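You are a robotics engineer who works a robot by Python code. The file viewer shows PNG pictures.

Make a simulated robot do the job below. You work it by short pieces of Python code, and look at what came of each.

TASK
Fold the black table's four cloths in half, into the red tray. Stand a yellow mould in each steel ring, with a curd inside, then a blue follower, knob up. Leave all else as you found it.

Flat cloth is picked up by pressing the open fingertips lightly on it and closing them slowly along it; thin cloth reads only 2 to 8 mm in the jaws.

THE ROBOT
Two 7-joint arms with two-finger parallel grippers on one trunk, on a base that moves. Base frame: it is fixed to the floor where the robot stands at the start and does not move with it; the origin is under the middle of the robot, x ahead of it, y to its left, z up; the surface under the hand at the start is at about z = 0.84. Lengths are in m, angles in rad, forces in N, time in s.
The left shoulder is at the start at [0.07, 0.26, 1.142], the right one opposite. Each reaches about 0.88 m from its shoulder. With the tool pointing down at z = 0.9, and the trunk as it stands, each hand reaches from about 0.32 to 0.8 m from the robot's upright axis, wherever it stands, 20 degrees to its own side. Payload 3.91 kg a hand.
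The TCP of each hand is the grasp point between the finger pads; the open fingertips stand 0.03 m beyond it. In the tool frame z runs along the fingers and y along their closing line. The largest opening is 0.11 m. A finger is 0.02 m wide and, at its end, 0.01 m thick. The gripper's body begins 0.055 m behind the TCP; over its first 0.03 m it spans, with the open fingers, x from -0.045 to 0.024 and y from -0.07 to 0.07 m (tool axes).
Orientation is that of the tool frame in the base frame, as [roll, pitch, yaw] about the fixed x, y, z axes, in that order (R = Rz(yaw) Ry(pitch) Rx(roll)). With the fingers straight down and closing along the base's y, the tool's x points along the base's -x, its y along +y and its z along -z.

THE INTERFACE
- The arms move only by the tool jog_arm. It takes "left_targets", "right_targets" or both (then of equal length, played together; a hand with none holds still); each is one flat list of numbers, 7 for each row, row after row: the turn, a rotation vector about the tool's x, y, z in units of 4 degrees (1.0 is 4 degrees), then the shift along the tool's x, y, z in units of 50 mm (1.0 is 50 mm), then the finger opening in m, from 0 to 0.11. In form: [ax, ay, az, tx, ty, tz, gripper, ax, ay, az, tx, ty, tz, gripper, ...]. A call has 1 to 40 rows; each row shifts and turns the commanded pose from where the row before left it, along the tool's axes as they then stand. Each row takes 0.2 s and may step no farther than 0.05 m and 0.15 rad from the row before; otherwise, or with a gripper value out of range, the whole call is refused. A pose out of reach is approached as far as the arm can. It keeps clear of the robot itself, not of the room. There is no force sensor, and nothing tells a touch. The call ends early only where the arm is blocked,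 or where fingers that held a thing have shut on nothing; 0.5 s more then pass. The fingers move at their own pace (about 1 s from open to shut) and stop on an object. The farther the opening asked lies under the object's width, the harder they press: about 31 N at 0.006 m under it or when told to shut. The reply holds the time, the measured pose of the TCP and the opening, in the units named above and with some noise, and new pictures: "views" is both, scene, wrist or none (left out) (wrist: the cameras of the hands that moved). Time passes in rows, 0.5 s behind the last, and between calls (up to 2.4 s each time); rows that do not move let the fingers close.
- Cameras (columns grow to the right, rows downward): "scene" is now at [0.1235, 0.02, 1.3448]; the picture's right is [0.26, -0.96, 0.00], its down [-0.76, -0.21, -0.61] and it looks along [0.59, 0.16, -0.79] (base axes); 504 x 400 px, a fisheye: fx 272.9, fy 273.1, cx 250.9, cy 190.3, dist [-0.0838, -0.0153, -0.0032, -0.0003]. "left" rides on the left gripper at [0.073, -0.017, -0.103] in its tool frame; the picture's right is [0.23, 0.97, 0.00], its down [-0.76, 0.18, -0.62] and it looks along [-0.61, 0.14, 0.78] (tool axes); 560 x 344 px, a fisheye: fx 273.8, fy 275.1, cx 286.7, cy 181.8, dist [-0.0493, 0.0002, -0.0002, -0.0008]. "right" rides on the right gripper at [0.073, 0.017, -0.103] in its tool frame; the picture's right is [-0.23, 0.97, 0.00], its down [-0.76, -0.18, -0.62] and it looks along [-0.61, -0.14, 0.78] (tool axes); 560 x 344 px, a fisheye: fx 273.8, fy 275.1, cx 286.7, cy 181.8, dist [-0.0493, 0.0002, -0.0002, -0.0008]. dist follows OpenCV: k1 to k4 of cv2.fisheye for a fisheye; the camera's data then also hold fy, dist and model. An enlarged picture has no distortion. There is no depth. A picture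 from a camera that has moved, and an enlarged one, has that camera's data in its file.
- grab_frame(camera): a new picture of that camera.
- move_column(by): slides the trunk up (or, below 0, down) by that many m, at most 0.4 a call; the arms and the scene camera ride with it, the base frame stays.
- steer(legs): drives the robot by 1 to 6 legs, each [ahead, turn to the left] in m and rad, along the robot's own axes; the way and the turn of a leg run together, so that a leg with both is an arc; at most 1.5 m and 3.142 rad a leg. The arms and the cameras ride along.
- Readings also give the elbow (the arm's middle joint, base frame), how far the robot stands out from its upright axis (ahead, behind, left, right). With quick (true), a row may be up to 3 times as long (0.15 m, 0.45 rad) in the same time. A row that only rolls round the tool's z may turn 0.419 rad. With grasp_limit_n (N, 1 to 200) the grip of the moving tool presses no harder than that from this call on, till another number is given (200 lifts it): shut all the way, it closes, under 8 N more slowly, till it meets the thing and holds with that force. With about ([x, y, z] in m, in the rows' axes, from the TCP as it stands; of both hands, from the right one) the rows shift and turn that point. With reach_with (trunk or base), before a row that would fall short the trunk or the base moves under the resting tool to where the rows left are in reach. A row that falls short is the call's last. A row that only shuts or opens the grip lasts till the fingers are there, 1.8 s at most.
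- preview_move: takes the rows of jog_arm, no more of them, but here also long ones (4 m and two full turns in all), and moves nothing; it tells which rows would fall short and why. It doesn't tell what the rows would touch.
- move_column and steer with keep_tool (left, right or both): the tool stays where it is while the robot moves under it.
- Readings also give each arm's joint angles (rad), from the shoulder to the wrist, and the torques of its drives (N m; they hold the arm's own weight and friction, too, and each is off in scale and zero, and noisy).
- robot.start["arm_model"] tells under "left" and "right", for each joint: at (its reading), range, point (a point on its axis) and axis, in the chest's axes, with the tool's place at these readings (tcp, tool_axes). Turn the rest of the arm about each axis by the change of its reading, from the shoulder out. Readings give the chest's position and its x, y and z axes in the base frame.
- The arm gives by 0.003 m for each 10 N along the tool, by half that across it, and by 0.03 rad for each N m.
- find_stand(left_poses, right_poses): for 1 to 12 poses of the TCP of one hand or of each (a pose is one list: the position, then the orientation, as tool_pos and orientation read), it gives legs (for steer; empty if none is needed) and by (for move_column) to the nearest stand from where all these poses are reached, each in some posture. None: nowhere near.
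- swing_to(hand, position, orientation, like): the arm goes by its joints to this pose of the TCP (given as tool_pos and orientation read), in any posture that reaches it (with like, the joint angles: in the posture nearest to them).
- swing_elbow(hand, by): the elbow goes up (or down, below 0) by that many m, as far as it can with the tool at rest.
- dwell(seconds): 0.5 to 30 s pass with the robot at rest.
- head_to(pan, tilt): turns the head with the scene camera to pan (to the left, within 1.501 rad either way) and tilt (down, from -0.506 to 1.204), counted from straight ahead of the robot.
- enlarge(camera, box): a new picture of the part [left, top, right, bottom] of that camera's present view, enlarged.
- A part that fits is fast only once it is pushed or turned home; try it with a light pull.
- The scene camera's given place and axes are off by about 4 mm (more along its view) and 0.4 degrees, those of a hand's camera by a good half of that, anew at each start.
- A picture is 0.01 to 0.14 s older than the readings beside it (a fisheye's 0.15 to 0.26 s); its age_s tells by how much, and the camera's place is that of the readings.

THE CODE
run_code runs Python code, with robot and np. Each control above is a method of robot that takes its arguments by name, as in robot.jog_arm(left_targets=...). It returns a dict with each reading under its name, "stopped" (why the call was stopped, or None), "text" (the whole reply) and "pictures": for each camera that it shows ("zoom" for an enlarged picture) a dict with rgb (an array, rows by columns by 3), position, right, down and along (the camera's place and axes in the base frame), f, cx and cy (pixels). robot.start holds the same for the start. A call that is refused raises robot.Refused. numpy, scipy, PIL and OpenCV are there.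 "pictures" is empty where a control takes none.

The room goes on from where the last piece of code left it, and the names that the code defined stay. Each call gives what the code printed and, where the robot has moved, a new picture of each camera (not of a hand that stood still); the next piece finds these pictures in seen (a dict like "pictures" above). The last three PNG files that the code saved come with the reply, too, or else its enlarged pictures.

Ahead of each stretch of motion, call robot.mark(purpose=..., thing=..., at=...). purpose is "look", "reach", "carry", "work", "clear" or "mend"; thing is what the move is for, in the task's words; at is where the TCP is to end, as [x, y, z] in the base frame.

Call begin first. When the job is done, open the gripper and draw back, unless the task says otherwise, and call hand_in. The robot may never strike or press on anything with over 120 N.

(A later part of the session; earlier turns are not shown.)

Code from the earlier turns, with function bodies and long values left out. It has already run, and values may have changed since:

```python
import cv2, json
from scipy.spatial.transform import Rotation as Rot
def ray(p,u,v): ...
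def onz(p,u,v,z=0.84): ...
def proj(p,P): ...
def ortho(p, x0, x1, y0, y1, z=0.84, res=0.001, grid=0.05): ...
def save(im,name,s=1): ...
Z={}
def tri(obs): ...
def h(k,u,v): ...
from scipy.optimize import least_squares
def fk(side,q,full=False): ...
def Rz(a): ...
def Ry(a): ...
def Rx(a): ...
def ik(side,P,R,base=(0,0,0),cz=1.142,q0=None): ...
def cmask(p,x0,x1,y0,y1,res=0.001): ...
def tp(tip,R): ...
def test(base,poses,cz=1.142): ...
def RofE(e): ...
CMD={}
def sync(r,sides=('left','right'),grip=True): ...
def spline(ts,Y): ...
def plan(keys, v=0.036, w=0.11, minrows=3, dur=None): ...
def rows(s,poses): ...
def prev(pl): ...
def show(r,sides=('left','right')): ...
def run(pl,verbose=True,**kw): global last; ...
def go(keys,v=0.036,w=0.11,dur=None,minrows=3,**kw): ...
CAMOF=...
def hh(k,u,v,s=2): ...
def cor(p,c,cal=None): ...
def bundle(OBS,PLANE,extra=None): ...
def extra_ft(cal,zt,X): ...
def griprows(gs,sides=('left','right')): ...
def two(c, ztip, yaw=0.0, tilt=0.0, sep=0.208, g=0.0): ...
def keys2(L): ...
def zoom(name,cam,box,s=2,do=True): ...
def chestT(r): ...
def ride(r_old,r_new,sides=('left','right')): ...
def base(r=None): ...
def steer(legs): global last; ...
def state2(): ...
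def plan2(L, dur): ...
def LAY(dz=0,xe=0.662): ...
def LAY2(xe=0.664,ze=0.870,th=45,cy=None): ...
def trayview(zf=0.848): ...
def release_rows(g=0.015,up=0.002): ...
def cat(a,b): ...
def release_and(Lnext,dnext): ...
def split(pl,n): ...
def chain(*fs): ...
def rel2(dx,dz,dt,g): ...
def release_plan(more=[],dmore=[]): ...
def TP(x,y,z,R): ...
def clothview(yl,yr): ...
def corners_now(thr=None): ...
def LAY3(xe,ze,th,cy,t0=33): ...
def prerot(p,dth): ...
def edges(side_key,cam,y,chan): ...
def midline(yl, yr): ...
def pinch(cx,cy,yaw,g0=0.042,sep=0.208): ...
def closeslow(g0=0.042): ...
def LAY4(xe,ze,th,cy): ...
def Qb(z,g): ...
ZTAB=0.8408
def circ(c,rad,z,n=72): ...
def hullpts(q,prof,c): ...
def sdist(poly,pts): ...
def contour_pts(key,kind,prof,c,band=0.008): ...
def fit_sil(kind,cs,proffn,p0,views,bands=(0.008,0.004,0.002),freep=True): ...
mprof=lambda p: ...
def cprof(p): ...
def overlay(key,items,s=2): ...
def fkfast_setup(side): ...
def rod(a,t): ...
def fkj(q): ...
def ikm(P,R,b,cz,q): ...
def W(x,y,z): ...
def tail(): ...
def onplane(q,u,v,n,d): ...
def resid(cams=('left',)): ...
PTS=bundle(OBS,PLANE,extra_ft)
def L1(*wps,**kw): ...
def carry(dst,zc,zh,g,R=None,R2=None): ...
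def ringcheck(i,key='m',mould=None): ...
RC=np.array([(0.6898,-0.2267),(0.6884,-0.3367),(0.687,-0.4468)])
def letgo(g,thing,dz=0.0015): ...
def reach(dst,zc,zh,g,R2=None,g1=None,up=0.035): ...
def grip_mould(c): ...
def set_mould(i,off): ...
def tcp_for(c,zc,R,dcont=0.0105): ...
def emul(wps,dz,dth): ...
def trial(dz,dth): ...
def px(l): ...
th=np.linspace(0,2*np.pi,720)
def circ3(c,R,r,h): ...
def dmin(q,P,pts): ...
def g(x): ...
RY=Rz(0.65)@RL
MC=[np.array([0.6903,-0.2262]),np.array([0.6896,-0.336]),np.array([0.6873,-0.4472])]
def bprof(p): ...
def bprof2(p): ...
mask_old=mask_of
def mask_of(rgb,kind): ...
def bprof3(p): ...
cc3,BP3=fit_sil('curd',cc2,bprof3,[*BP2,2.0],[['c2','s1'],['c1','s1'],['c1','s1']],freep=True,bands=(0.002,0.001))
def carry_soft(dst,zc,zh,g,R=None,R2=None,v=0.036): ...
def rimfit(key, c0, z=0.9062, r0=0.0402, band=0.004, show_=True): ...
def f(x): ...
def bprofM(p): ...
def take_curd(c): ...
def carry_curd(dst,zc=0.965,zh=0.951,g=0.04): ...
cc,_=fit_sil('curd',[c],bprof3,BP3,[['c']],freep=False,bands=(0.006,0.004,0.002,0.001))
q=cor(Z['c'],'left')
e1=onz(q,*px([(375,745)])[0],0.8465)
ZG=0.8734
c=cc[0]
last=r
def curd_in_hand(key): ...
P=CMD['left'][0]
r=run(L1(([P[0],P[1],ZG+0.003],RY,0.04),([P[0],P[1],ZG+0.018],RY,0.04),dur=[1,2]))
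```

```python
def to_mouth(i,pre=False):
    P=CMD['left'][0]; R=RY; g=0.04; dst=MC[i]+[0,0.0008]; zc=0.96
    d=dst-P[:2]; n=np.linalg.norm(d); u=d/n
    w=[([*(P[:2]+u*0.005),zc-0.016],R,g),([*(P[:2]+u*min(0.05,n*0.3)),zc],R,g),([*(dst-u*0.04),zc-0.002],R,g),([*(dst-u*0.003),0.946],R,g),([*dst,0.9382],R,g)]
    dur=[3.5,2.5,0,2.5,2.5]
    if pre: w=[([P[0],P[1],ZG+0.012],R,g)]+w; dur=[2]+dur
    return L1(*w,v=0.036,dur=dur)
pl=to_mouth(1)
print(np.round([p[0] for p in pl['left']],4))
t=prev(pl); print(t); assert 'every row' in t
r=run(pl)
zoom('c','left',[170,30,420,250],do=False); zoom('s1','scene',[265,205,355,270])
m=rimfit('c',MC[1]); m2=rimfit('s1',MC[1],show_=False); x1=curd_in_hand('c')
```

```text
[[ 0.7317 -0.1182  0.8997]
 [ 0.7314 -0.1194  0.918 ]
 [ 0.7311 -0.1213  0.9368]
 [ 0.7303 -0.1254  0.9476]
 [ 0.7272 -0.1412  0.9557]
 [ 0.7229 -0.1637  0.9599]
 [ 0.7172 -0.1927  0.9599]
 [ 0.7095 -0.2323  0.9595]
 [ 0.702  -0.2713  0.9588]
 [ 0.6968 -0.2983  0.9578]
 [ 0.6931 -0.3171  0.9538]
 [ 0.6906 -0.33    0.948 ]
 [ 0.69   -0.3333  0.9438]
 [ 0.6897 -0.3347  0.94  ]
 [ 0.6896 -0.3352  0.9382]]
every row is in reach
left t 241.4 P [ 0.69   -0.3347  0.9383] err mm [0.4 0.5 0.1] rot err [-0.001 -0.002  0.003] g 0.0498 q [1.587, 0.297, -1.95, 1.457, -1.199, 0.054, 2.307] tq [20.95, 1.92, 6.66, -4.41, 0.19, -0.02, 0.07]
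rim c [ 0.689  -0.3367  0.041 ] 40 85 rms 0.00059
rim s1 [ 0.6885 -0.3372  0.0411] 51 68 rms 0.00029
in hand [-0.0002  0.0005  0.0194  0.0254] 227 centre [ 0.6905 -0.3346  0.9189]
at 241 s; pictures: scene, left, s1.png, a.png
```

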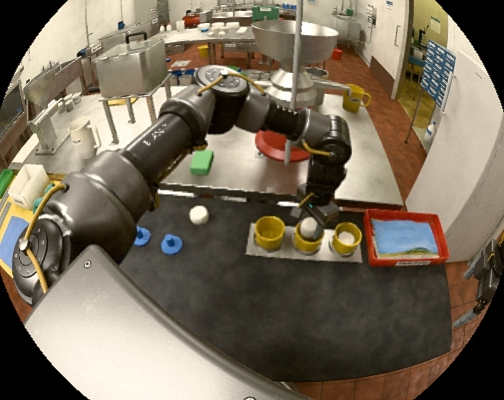

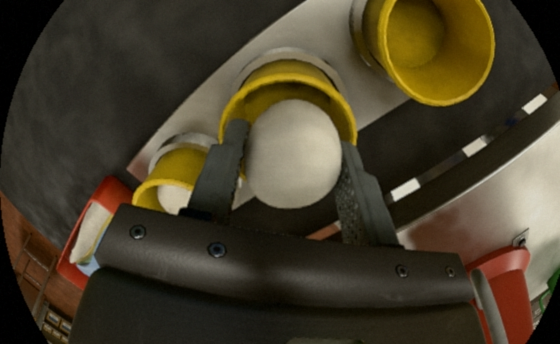

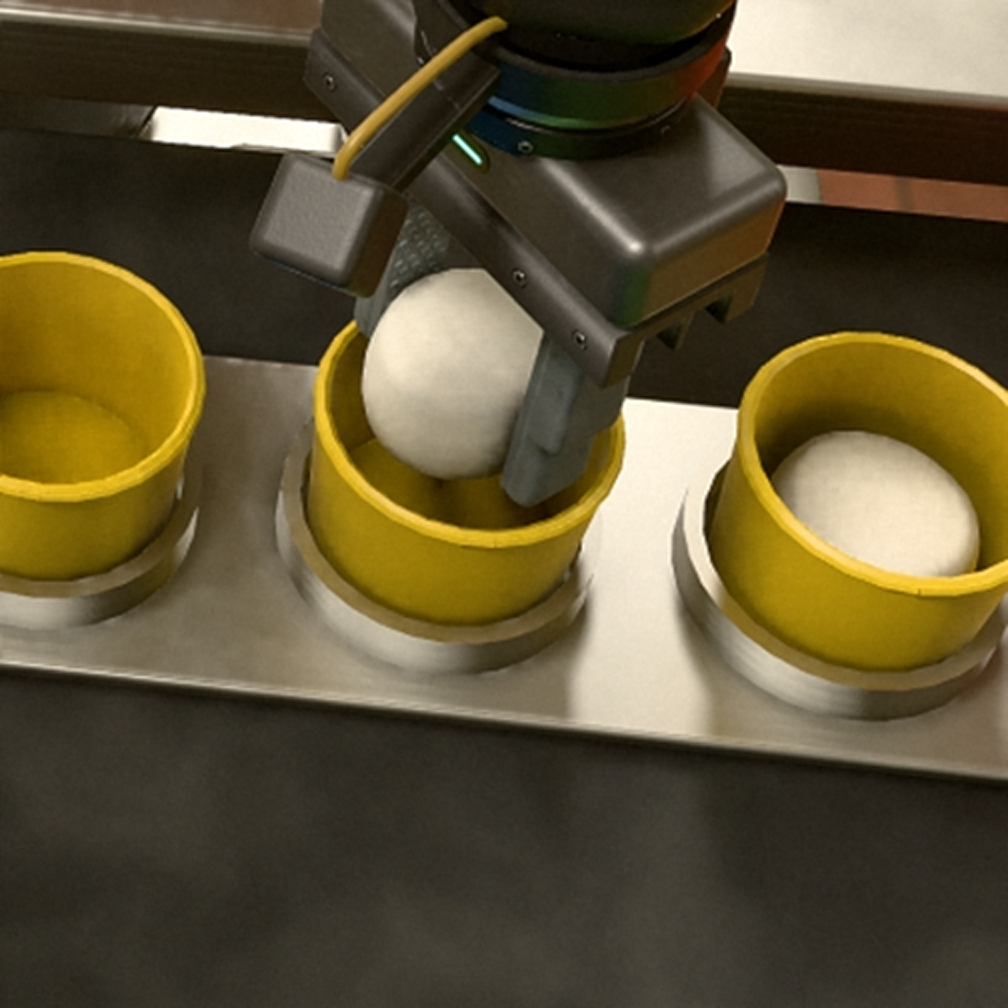

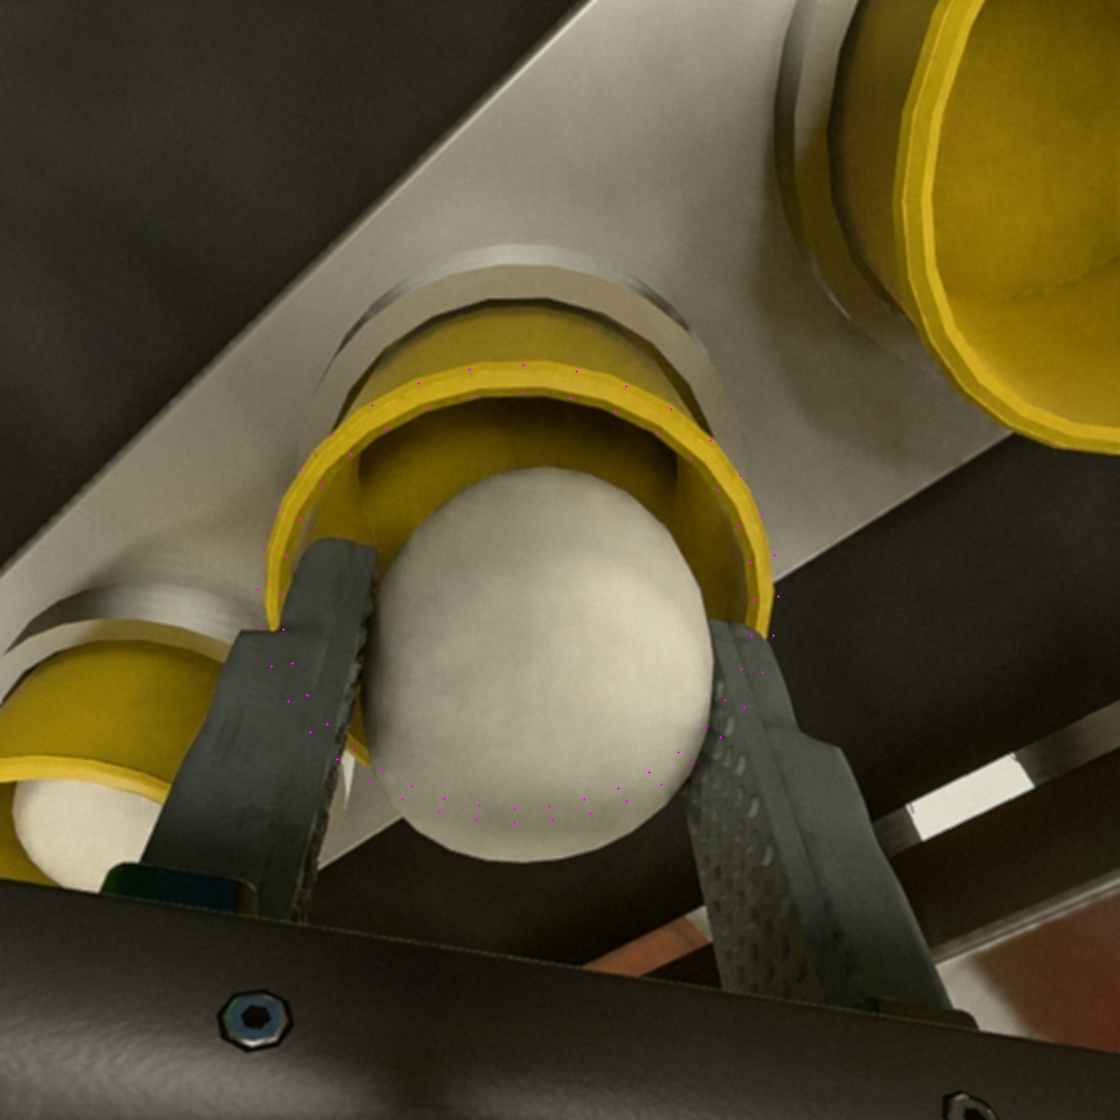

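```python
r=letgo(0.068,'curd')
zoom('c','left',[170,30,420,250],do=False); zoom('s1','scene',[265,205,355,270])
MC[1]=rimfit('c',MC[1])
```

```text
rim c [ 0.6887 -0.3362  0.0401] 111 74 rms 0.00027
at 242 s; pictures: scene, left, s1.png, a.png
```

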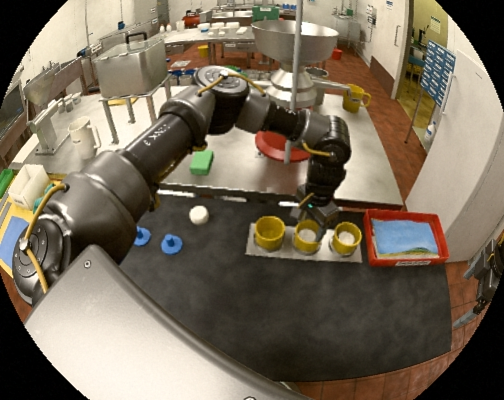

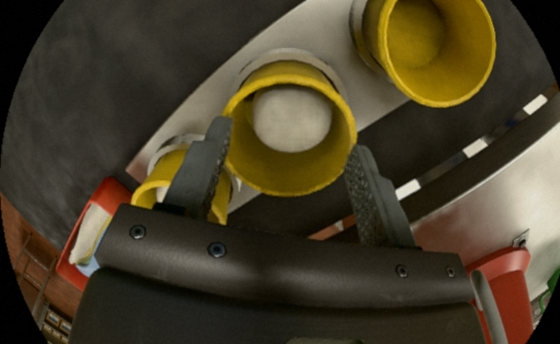

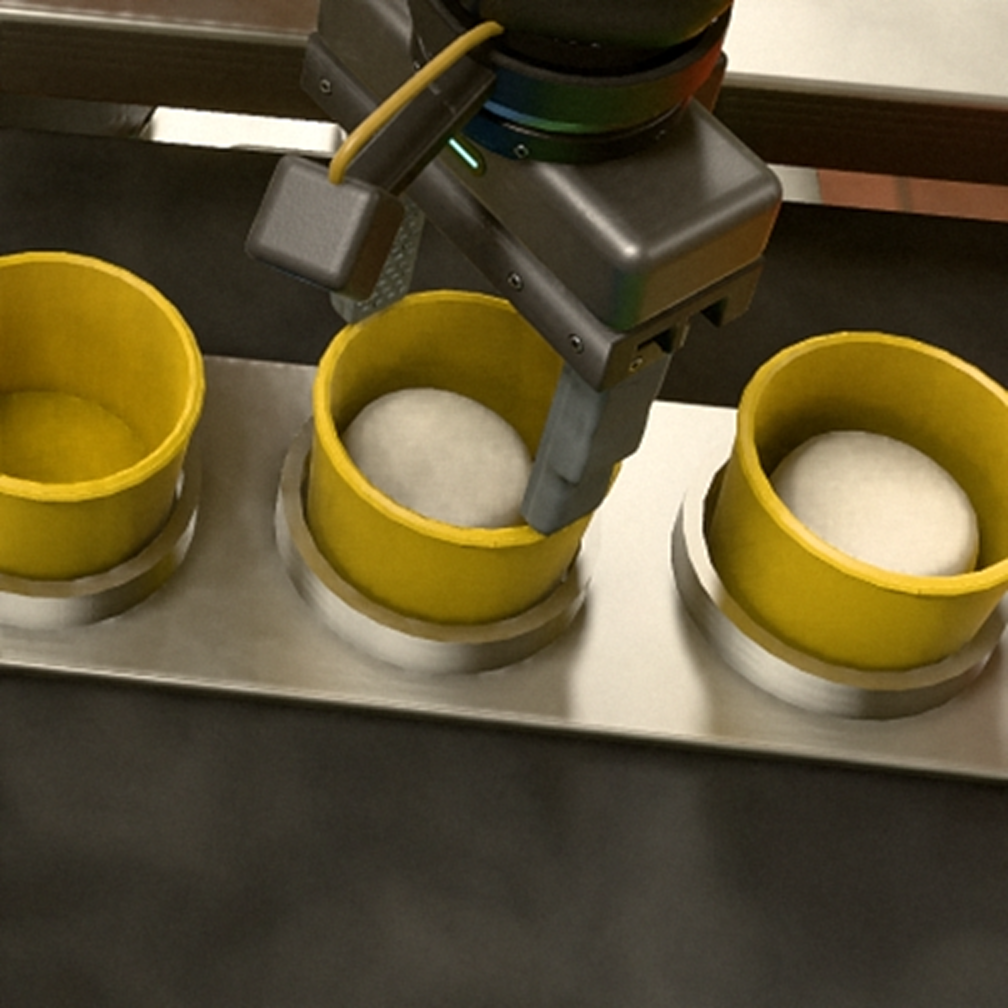

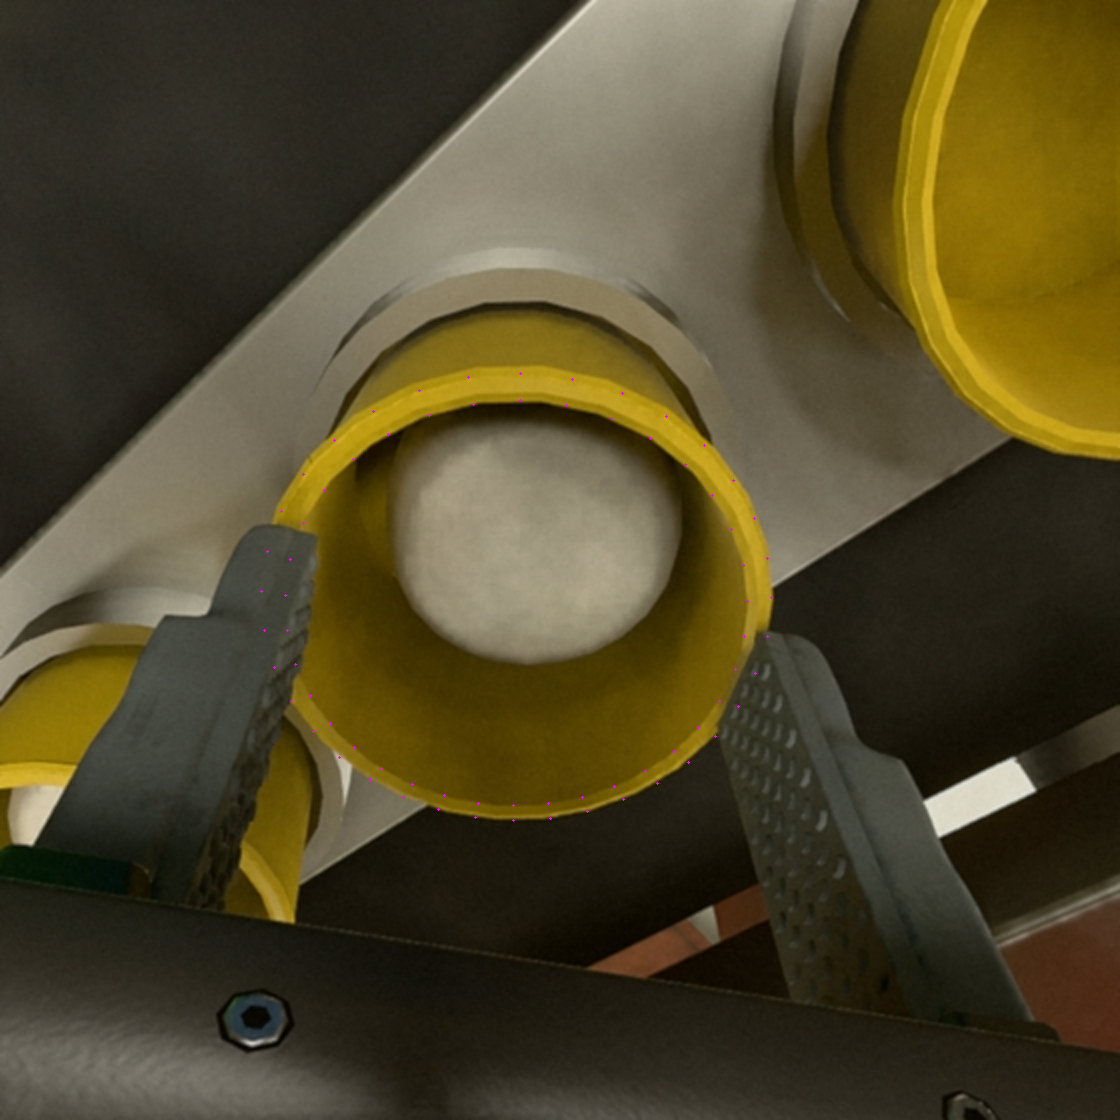

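```python
P=CMD['left'][0]; c=np.array([0.748,-0.0068]); d=c-P[:2]; u=d/np.linalg.norm(d)
pl=L1(([*(P[:2]+u*0.012),0.953],RY,0.068),([*(P[:2]+u*0.06),0.958],RY,0.072),([*(c-u*0.06),0.948],RY,0.072),([*(c-u*0.004),0.916],RY,0.072),([*c,0.904],RY,0.072),v=0.044,dur=[1.5,1.5,0,3,3])
t=prev(pl); print(t); assert 'every row' in t
print(np.round([p[0] for p in pl['left']],4))
robot.mark(purpose='reach',thing='curd',at=[float(c[0]),float(c[1]),ZG])
r=run(pl)
zoom('c','left',[170,30,420,250],do=False)
cc,_=fit_sil('curd',[c],bprof3,BP3,[['c']],freep=False,bands=(0.006,0.004,0.002,0.001))
save(overlay('c',[(cc[0],r_,z_) for r_,z_ in bprof3(BP3)[::6]]),'a.png',1)
```

```text
every row is in reach
[[ 0.6905 -0.33    0.947 ]
 [ 0.6929 -0.3166  0.9547]
 [ 0.6986 -0.2845  0.9578]
 [ 0.705  -0.2484  0.9578]
 [ 0.7127 -0.2051  0.9567]
 [ 0.7209 -0.159   0.955 ]
 [ 0.7287 -0.1154  0.9526]
 [ 0.7351 -0.0794  0.9497]
 [ 0.7395 -0.0544  0.9451]
 [ 0.7435 -0.0324  0.9344]
 [ 0.7463 -0.0162  0.9223]
 [ 0.7474 -0.0102  0.9147]
 [ 0.7477 -0.0084  0.9095]
 [ 0.7479 -0.0072  0.9056]
 [ 0.748  -0.0068  0.904 ]]
left t 245.5 P [ 0.7478 -0.0057  0.9038] err mm [-0.2  1.1 -0.2] rot err [-0.004  0.002  0.001] g 0.0717 q [1.592, 1.059, -2.079, 1.686, -1.08, -0.042, 1.749] tq [13.12, 2.43, 5.78, -3.64, 0.2, -0.08, 0.1]
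curd centres [[0.7471, -0.0077]] par [0.0288 0.8664 0.002  1.9408] rms 0.0003
at 246 s; pictures: scene, left, a.png
```

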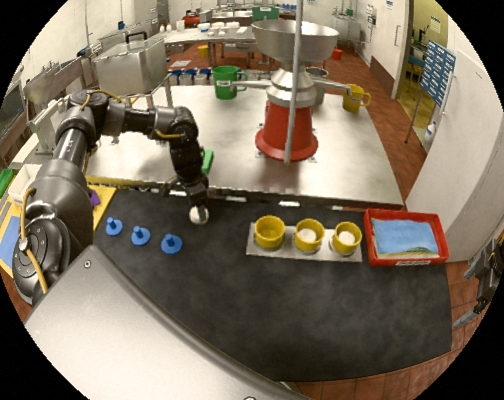

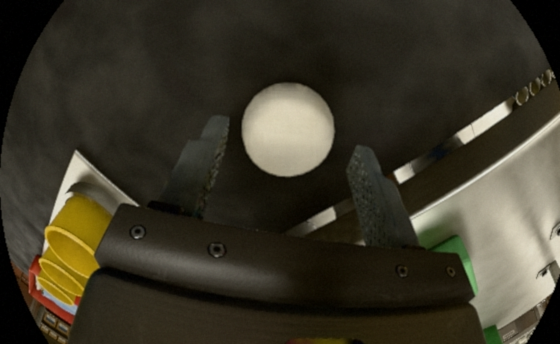

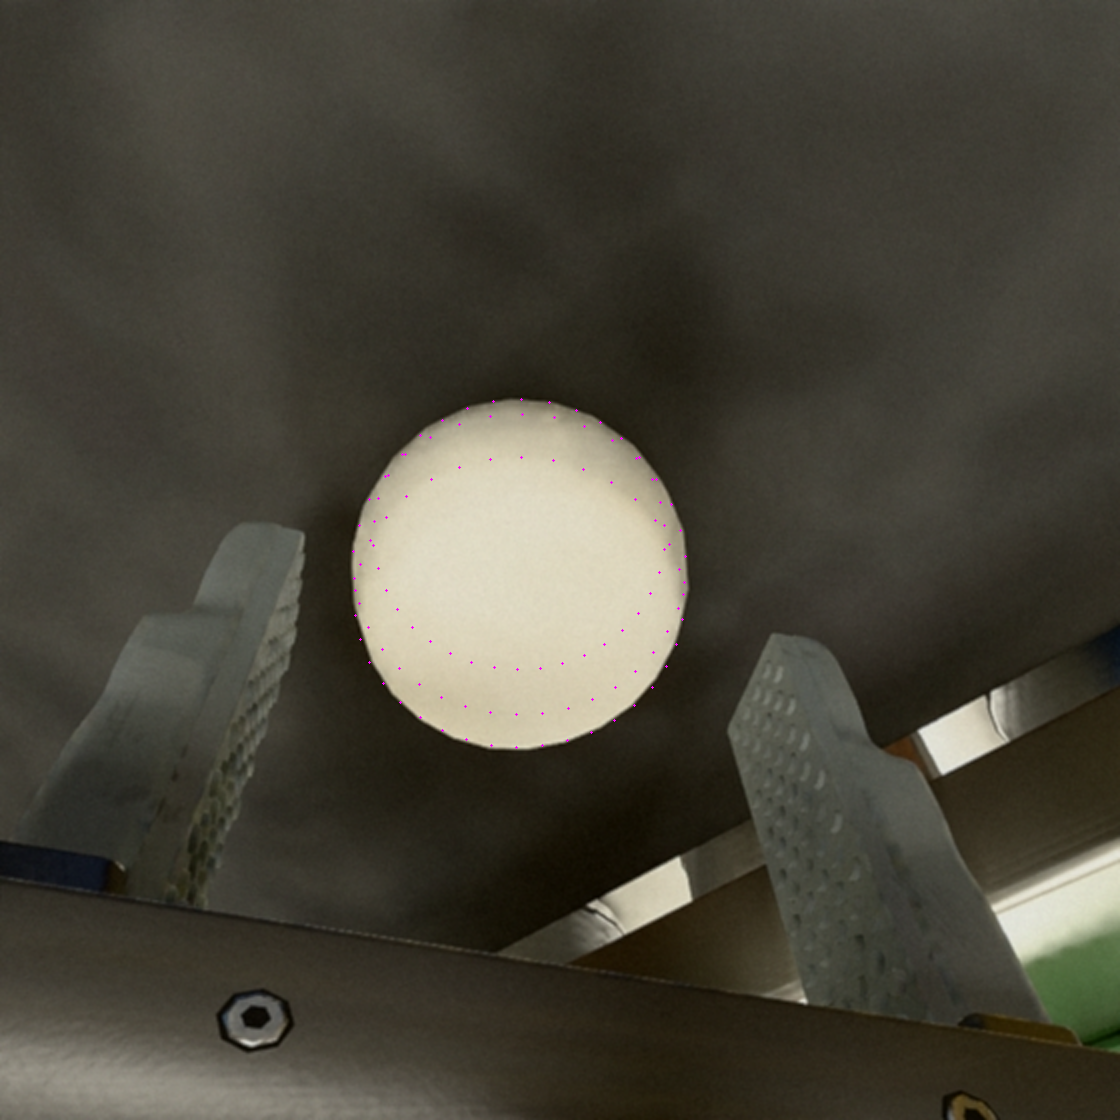

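```python
c=cc[0]
r=run(L1(([*(c+[0,-0.0007]),ZG+0.0002],RY,0.067),dur=[4]))
assert abs(r['left_tool_pos'][2]-ZG)<0.0012
r=run(griprows([0.04],('left',)),grasp_limit_n=4)
r=robot.dwell(seconds=0.9); last=r; print(r['left_grip_width'],r['time_s'])
zoom('c','left',[170,30,420,250]); x0=curd_in_hand('c')
```

```text
left t 246.7 P [ 0.7474 -0.0073  0.8732] err mm [ 0.3  1.1 -0.4] rot err [-0.003  0.     0.001] g 0.0689 q [1.539, 1.025, -2.124, 1.637, -0.991, -0.051, 1.74] tq [13.79, 2.8, 6.05, -3.15, 0.17, 0.05, 0.1]
left t 249.2 P [ 0.7475 -0.0075  0.8732] err mm [ 0.4  0.9 -0.4] rot err [-0.004  0.002  0.001] g 0.0521 q [1.538, 1.025, -2.122, 1.635, -0.991, -0.051, 1.738] tq [13.85, 2.33, 5.54, -3.64, 0.1, 0.08, 0.14]
0.0507 250.1
in hand [ 0.0004 -0.0002  0.017   0.0252] 215 centre [ 0.7465 -0.0075  0.8566]
at 250 s; pictures: scene, left, c.png
```

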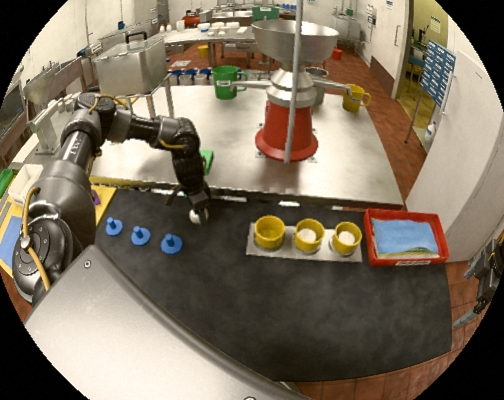

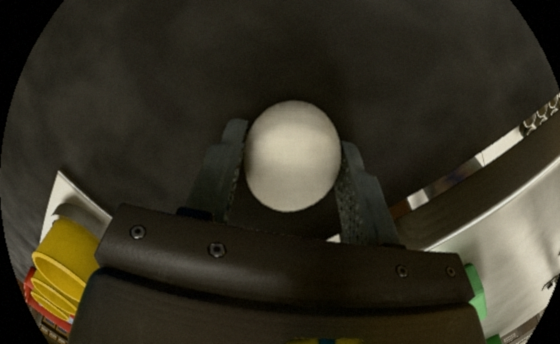

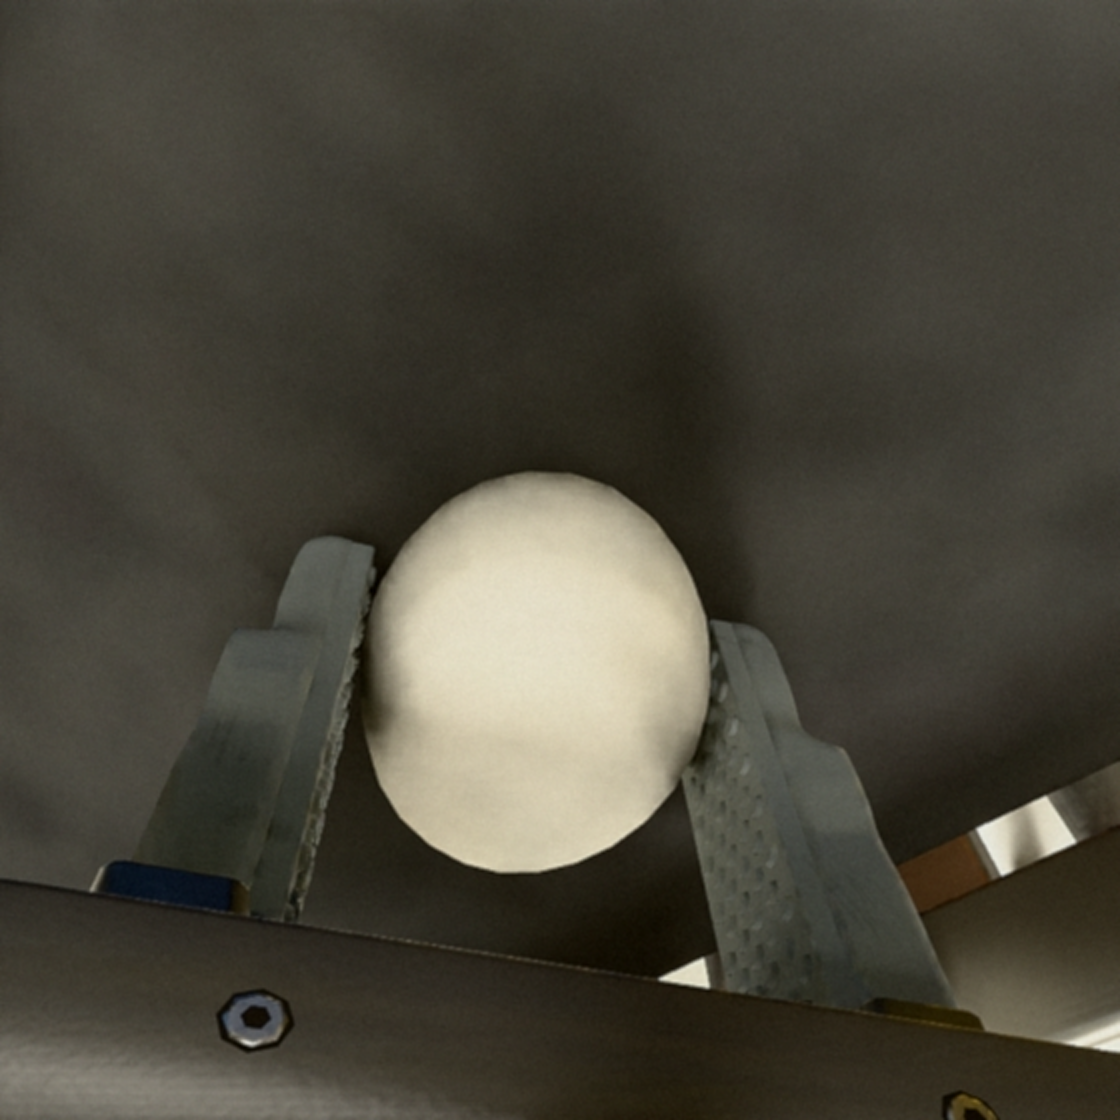

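```python
zoom('s1','scene',[235,200,375,275],do=False)
ms=[rimfit('s1',MC[i],show_=False) for i in range(3)]
print(np.round(np.array(ms)-np.array(MC),4))
MC[0]=ms[0]+np.mean([MC[1]-ms[1],MC[2]-ms[2]],0); print(MC)
assert np.linalg.norm(MC[0]-RC[0])<0.003
MC[0]=MC[0]-[0.0003,0.0013]
pl=to_mouth(0,pre=True)
MC[0]=MC[0]+[0.0003,0.0013]
print(np.round([p[0] for p in pl['left']],4))
t=prev(pl); print(t); assert 'every row' in t
robot.mark(purpose='carry',thing='curd',at=[float(MC[0][0]),float(MC[0][1]),0.938])
r=run(pl)
zoom('c','left',[170,30,420,250],do=False); zoom('s1','scene',[225,205,315,270])
m=rimfit('c',MC[0]); x1=curd_in_hand('c')
```

```text
rim s1 [ 0.6886 -0.2264  0.0401] 81 53 rms 0.00031
rim s1 [ 0.6869 -0.3359  0.0394] 73 26 rms 0.00057
rim s1 [ 0.687  -0.4494  0.0398] 54 23 rms 0.0006
[[-0.0017 -0.0002]
 [-0.0018  0.0002]
 [-0.0001 -0.0021]]
[array([ 0.68957274, -0.22546226]), array([ 0.6886777 , -0.33615418]), array([ 0.68707466, -0.4473256 ])]
[[ 0.7471 -0.0084  0.8773]
 [ 0.7471 -0.0084  0.8852]
 [ 0.747  -0.0088  0.8986]
 [ 0.7467 -0.0099  0.9184]
 [ 0.7462 -0.0118  0.9368]
 [ 0.7451 -0.0159  0.9478]
 [ 0.7409 -0.0317  0.9559]
 [ 0.7349 -0.0541  0.9599]
 [ 0.7272 -0.0831  0.9599]
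 [ 0.7168 -0.1225  0.9595]
 [ 0.7064 -0.1614  0.9588]
 [ 0.6992 -0.1887  0.9579]
 [ 0.6942 -0.2075  0.954 ]
 [ 0.6907 -0.2206  0.9481]
 [ 0.6898 -0.2241  0.9439]
 [ 0.6894 -0.2255  0.94  ]
 [ 0.6893 -0.226   0.9382]]
every row is in reach
left t 253.9 P [ 0.6896 -0.2255  0.9386] err mm [0.3 0.5 0.4] rot err [-0.002 -0.001  0.001] g 0.0507 q [1.609, 0.581, -1.972, 1.756, -1.189, -0.038, 2.299] tq [19.33, 2.59, 6.69, -3.43, 0.11, 0.07, 0.14]
rim c [ 0.69   -0.2256  0.0407] 42 75 rms 0.00062
in hand [0.     0.0001 0.0175 0.0252] 191 centre [ 0.6897 -0.2254  0.9211]
at 254 s; pictures: scene, left, s1.png, a.png
```

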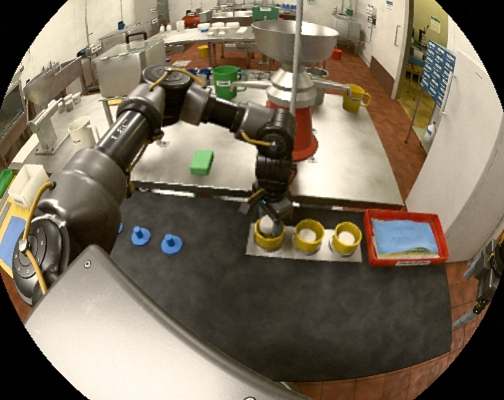

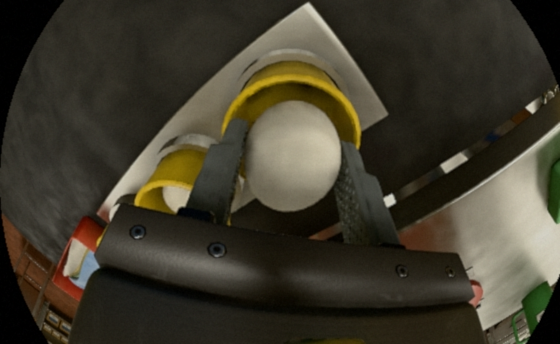

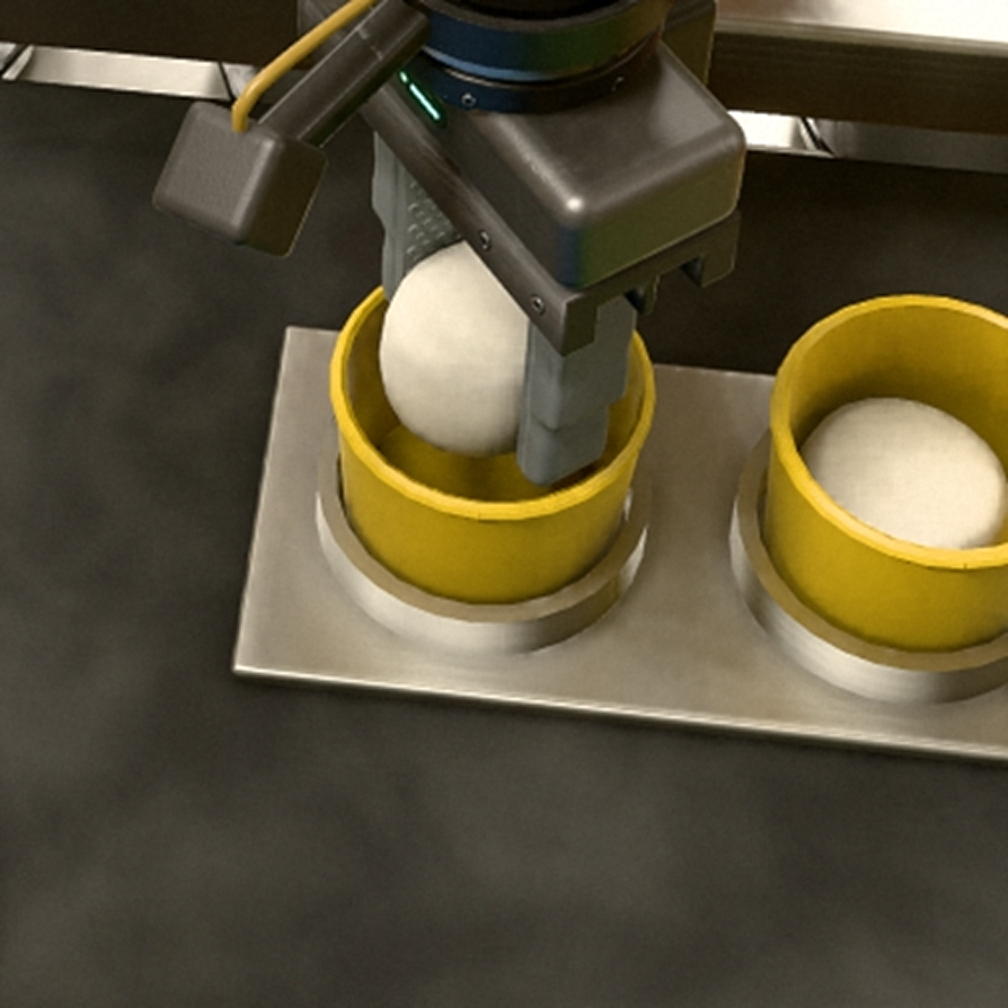

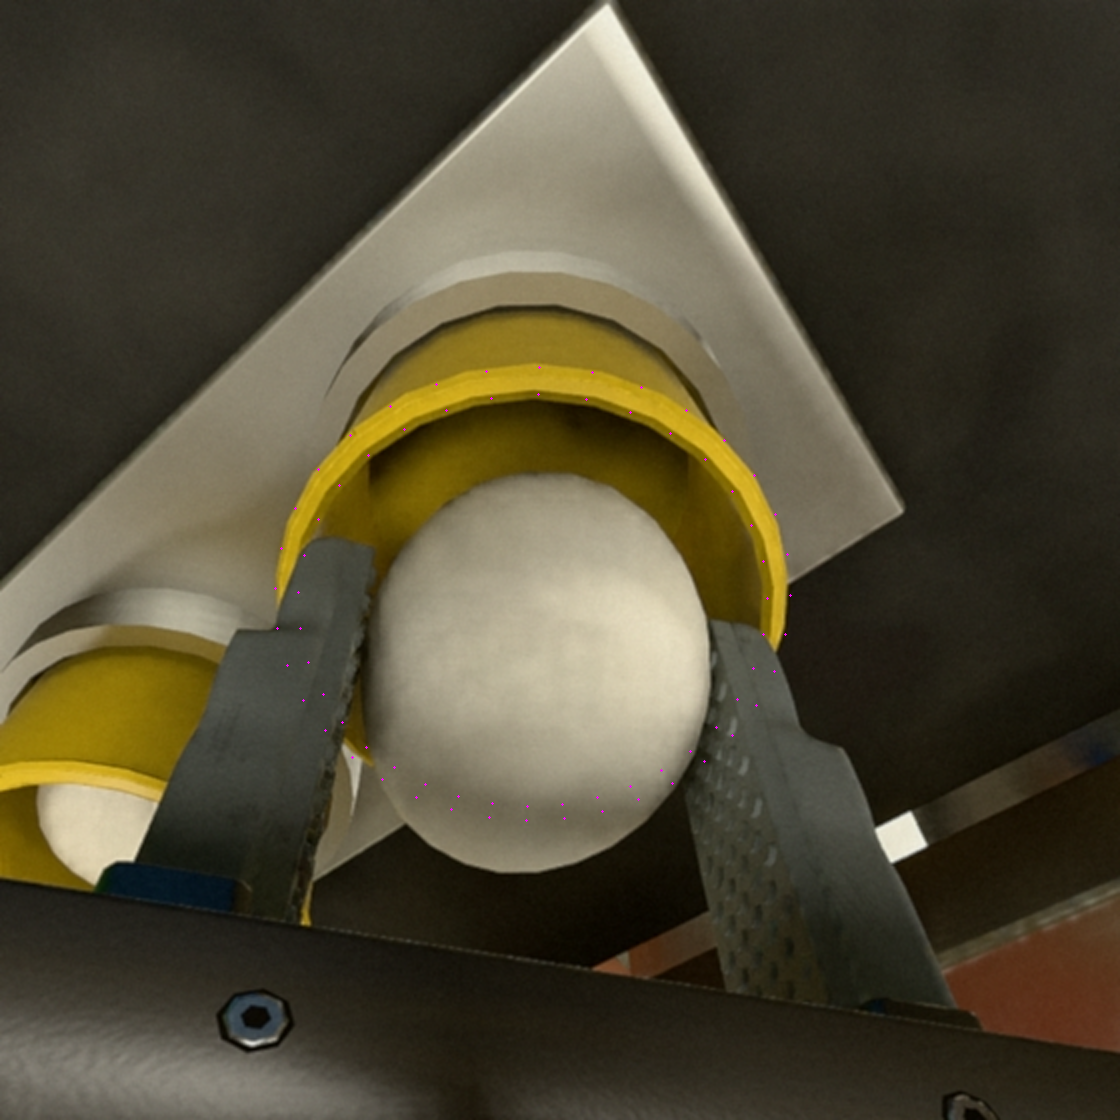

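```python
r=letgo(0.066,'curd')
zoom('c','left',[170,30,420,250],do=False)
MC[0]=rimfit('c',MC[0])
zoom('f1','scene',[120,215,195,265])
save(robot.grab_frame(camera='left')['pictures']['left']['rgb'],'l.png',2)
print({k:np.round(v,4) for k,v in PTS.items() if k.startswith('k')})
```

```text
rim c [ 0.6895 -0.2258  0.0401] 92 74 rms 0.00013
{'k1': array([0.635 , 0.0537, 0.8846]), 'k2': array([0.6441, 0.1635, 0.8847]), 'k3': array([0.6585, 0.2754, 0.8841])}
at 255 s; pictures: scene, left, a.png, f1.png, l.png
```

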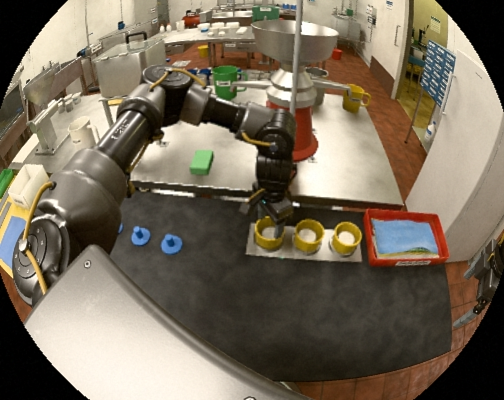

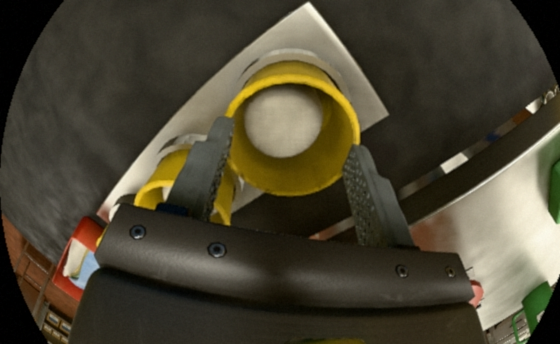

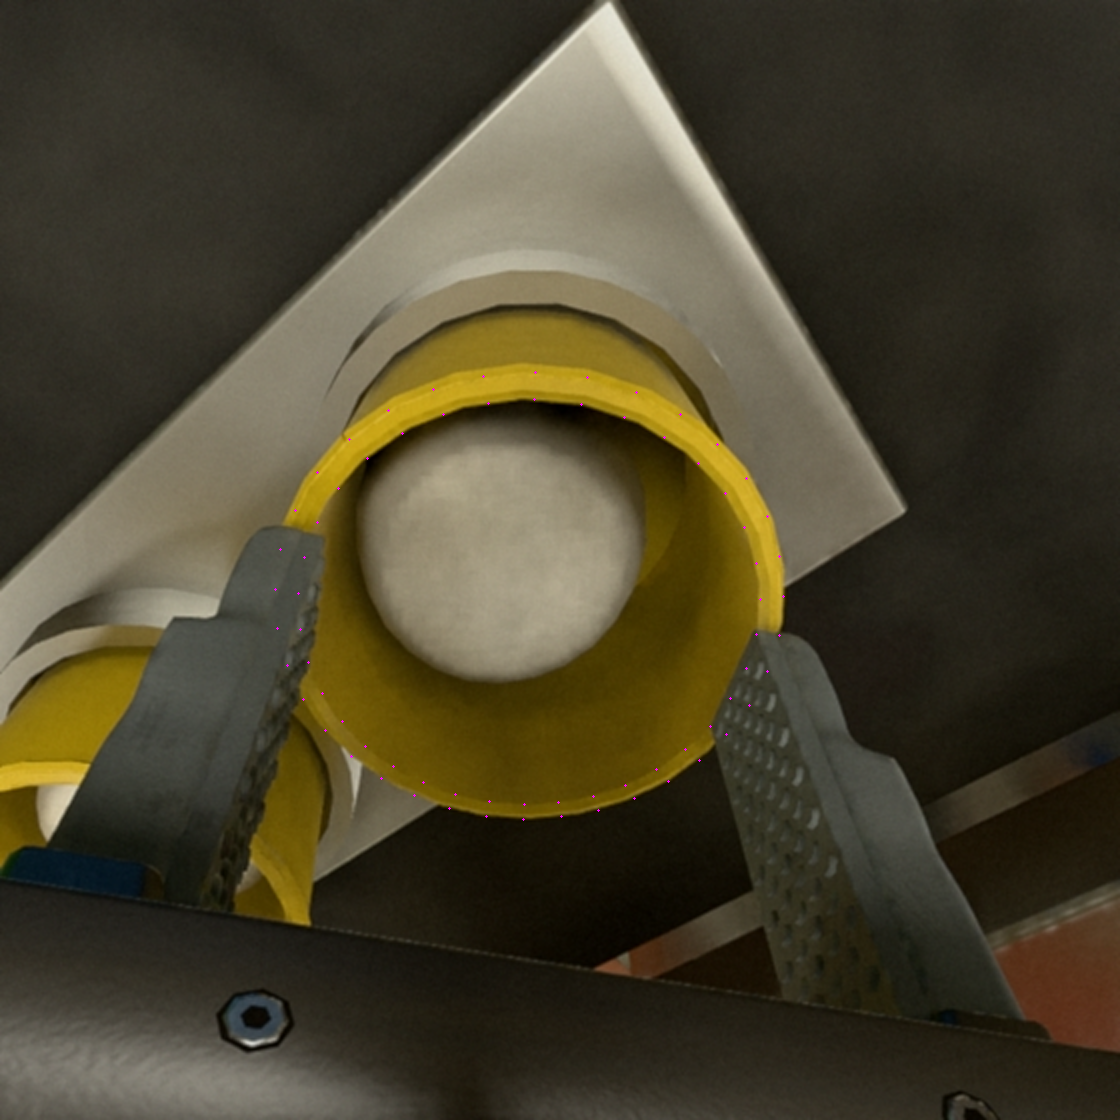

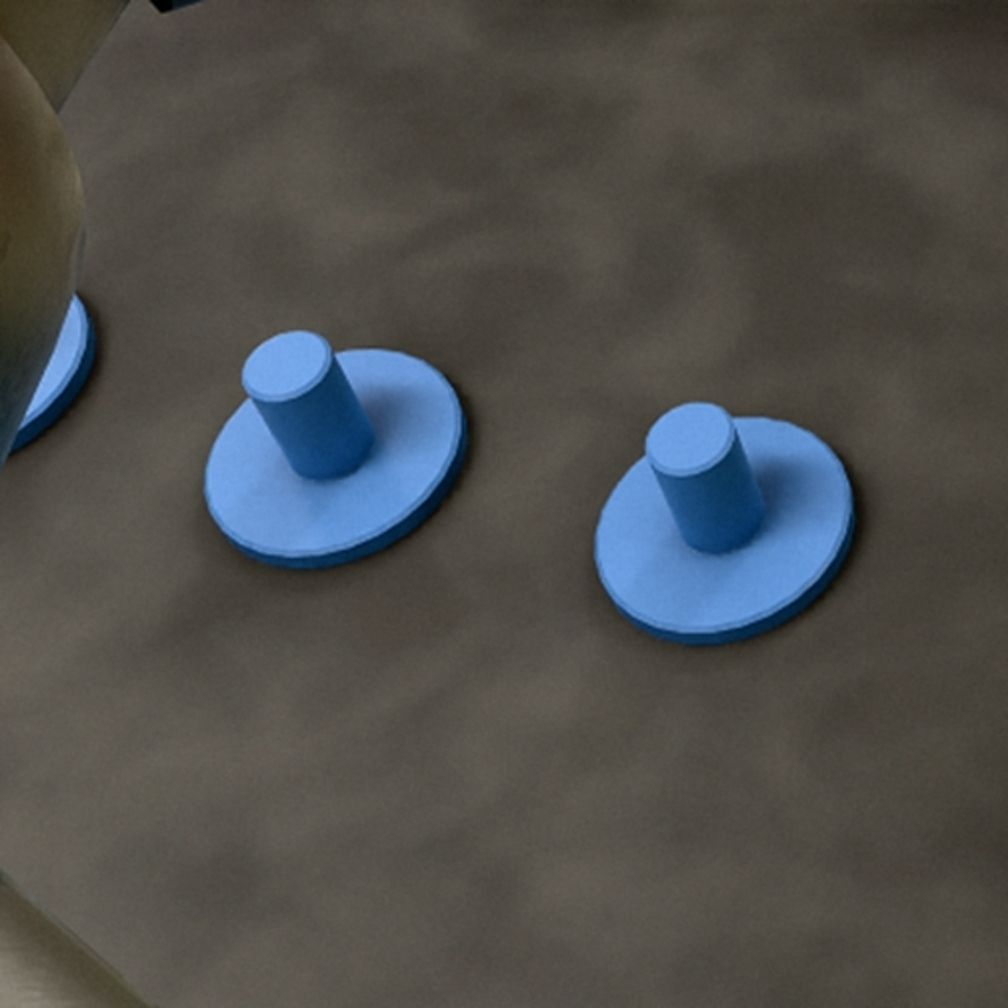

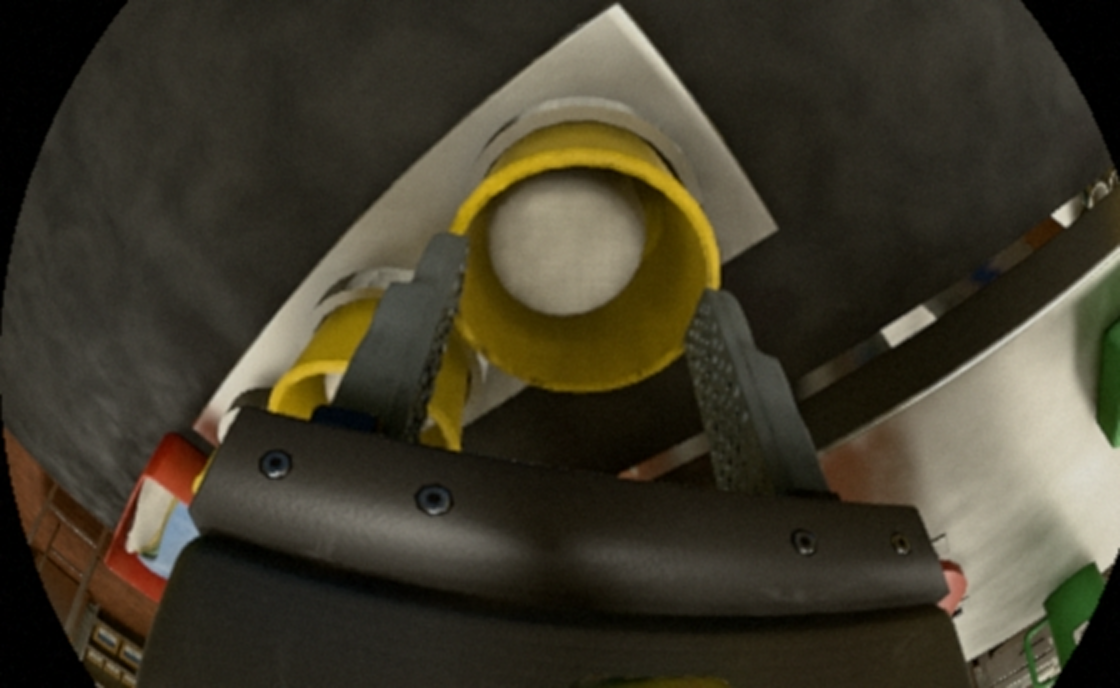

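```python
from scipy.spatial import ConvexHull
def fol_sd(q,base,Rb,p,pts):
    # p: disc r, disc thickness, knob r, height
    out=[]
    for r_,z0,z1 in ((p[0],0.0005,p[1]-0.0005),(p[2],p[1],p[3]-0.0005)):
        W=np.vstack([circ3(base,Rb,r_,z0)[::8],circ3(base,Rb,r_,z1)[::8]]); uv=proj(q,W)
        out.append(sdist(uv[ConvexHull(uv).vertices],pts))
    return np.minimum(*out)
def blue_pts(key):
    m_=cv2.morphologyEx(mask_old(Z[key]['rgb'],'blue'),cv2.MORPH_CLOSE,np.ones((3,3),np.uint8))
    hsv=cv2.cvtColor(Z[key]['rgb'],cv2.COLOR_RGB2HSV); m_=(m_|((hsv[...,0]>=95)&(hsv[...,0]<=118)&(hsv[...,1]>60)&(hsv[...,2]>30))).astype(np.uint8)
    cs,_=cv2.findContours(m_,cv2.RETR_EXTERNAL,cv2.CHAIN_APPROX_NONE)
    return np.vstack([k[:,0] for k in cs if len(k)>60]).astype(float)
def fit_fol(cs,views,p0,free=False,bands=(0.005,0.002,0.001)):
    n=len(cs); x=np.r_[np.ravel(cs),p0 if free else []]; gp=lambda x: x[2*n:] if free else p0
    for band in bands:
        D=[]
        for i in range(n):
            for k in views[i]:
                q=cor(Z[k],CAMOF[k]); pts=blue_pts(k); b=np.array([*x[2*i:2*i+2],ZTAB]); sc=(b-q['position'])@q['along']/q['f']
                D.append((i,q,pts[np.abs(fol_sd(q,b,np.eye(3),gp(x),pts))*sc<band][::2],sc))
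        s=least_squares(lambda x: np.concatenate([(fol_sd(q,[*x[2*i:2*i+2],ZTAB],np.eye(3),gp(x),pts)+0.5)*sc for i,q,pts,sc in D]),x,loss='soft_l1',f_scale=0.0005,x_scale=0.001,diff_step=1e-4); x=s.x
    print('follower',x[:2*n].round(4),np.round(gp(x),4),'rms',np.sqrt(np.mean(s.fun**2)).round(4),len(s.fun))
    return x[:2*n].reshape(-1,2),gp(x)
FC,FP=fit_fol([PTS['k1'][:2],PTS['k2'][:2]],[['f1'],['f1']],[0.032,0.007,0.011,0.044],free=True)
save(overlay('f1',[(k,r_,ZTAB+z_) for k in FC for r_,z_ in ((FP[0],0),(FP[0],FP[1]),(FP[2],FP[3]))]),'a.png',1)
P=CMD['left'][0]; c=(FC[0]+PTS['k1'][:2])/2; d=c-P[:2]; u=d/np.linalg.norm(d)
pl=L1(([*(P[:2]+u*0.012),0.953],RY,0.066),([*(P[:2]+u*0.06),0.958],RY,0.05),([*(c-u*0.06),0.953],RY,0.04),([*(c-u*0.004),0.935],RY,0.04),([*c,0.925],RY,0.04),v=0.044,dur=[1.5,1.5,0,3,3])
t=prev(pl); print(t); print(np.round([p[0] for p in pl['left']],4))
```

```text
follower [0.6332 0.0537 0.6424 0.1635] [0.033  0.0065 0.0114 0.0447] rms 0.0002 360
every row is in reach
[[ 0.6883 -0.2209  0.9469]
 [ 0.6857 -0.208   0.9546]
 [ 0.6796 -0.177   0.9578]
 [ 0.6725 -0.1411  0.9578]
 [ 0.6639 -0.0974  0.957 ]
 [ 0.6551 -0.053   0.9556]
 [ 0.6479 -0.0162  0.9538]
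 [ 0.643   0.0084  0.951 ]
 [ 0.6388  0.0298  0.9452]
 [ 0.6358  0.0451  0.9386]
 [ 0.6347  0.0504  0.9338]
 [ 0.6344  0.0522  0.9297]
 [ 0.6342  0.0533  0.9264]
 [ 0.6341  0.0537  0.925 ]]
at 255 s; pictures: scene, a.png
```

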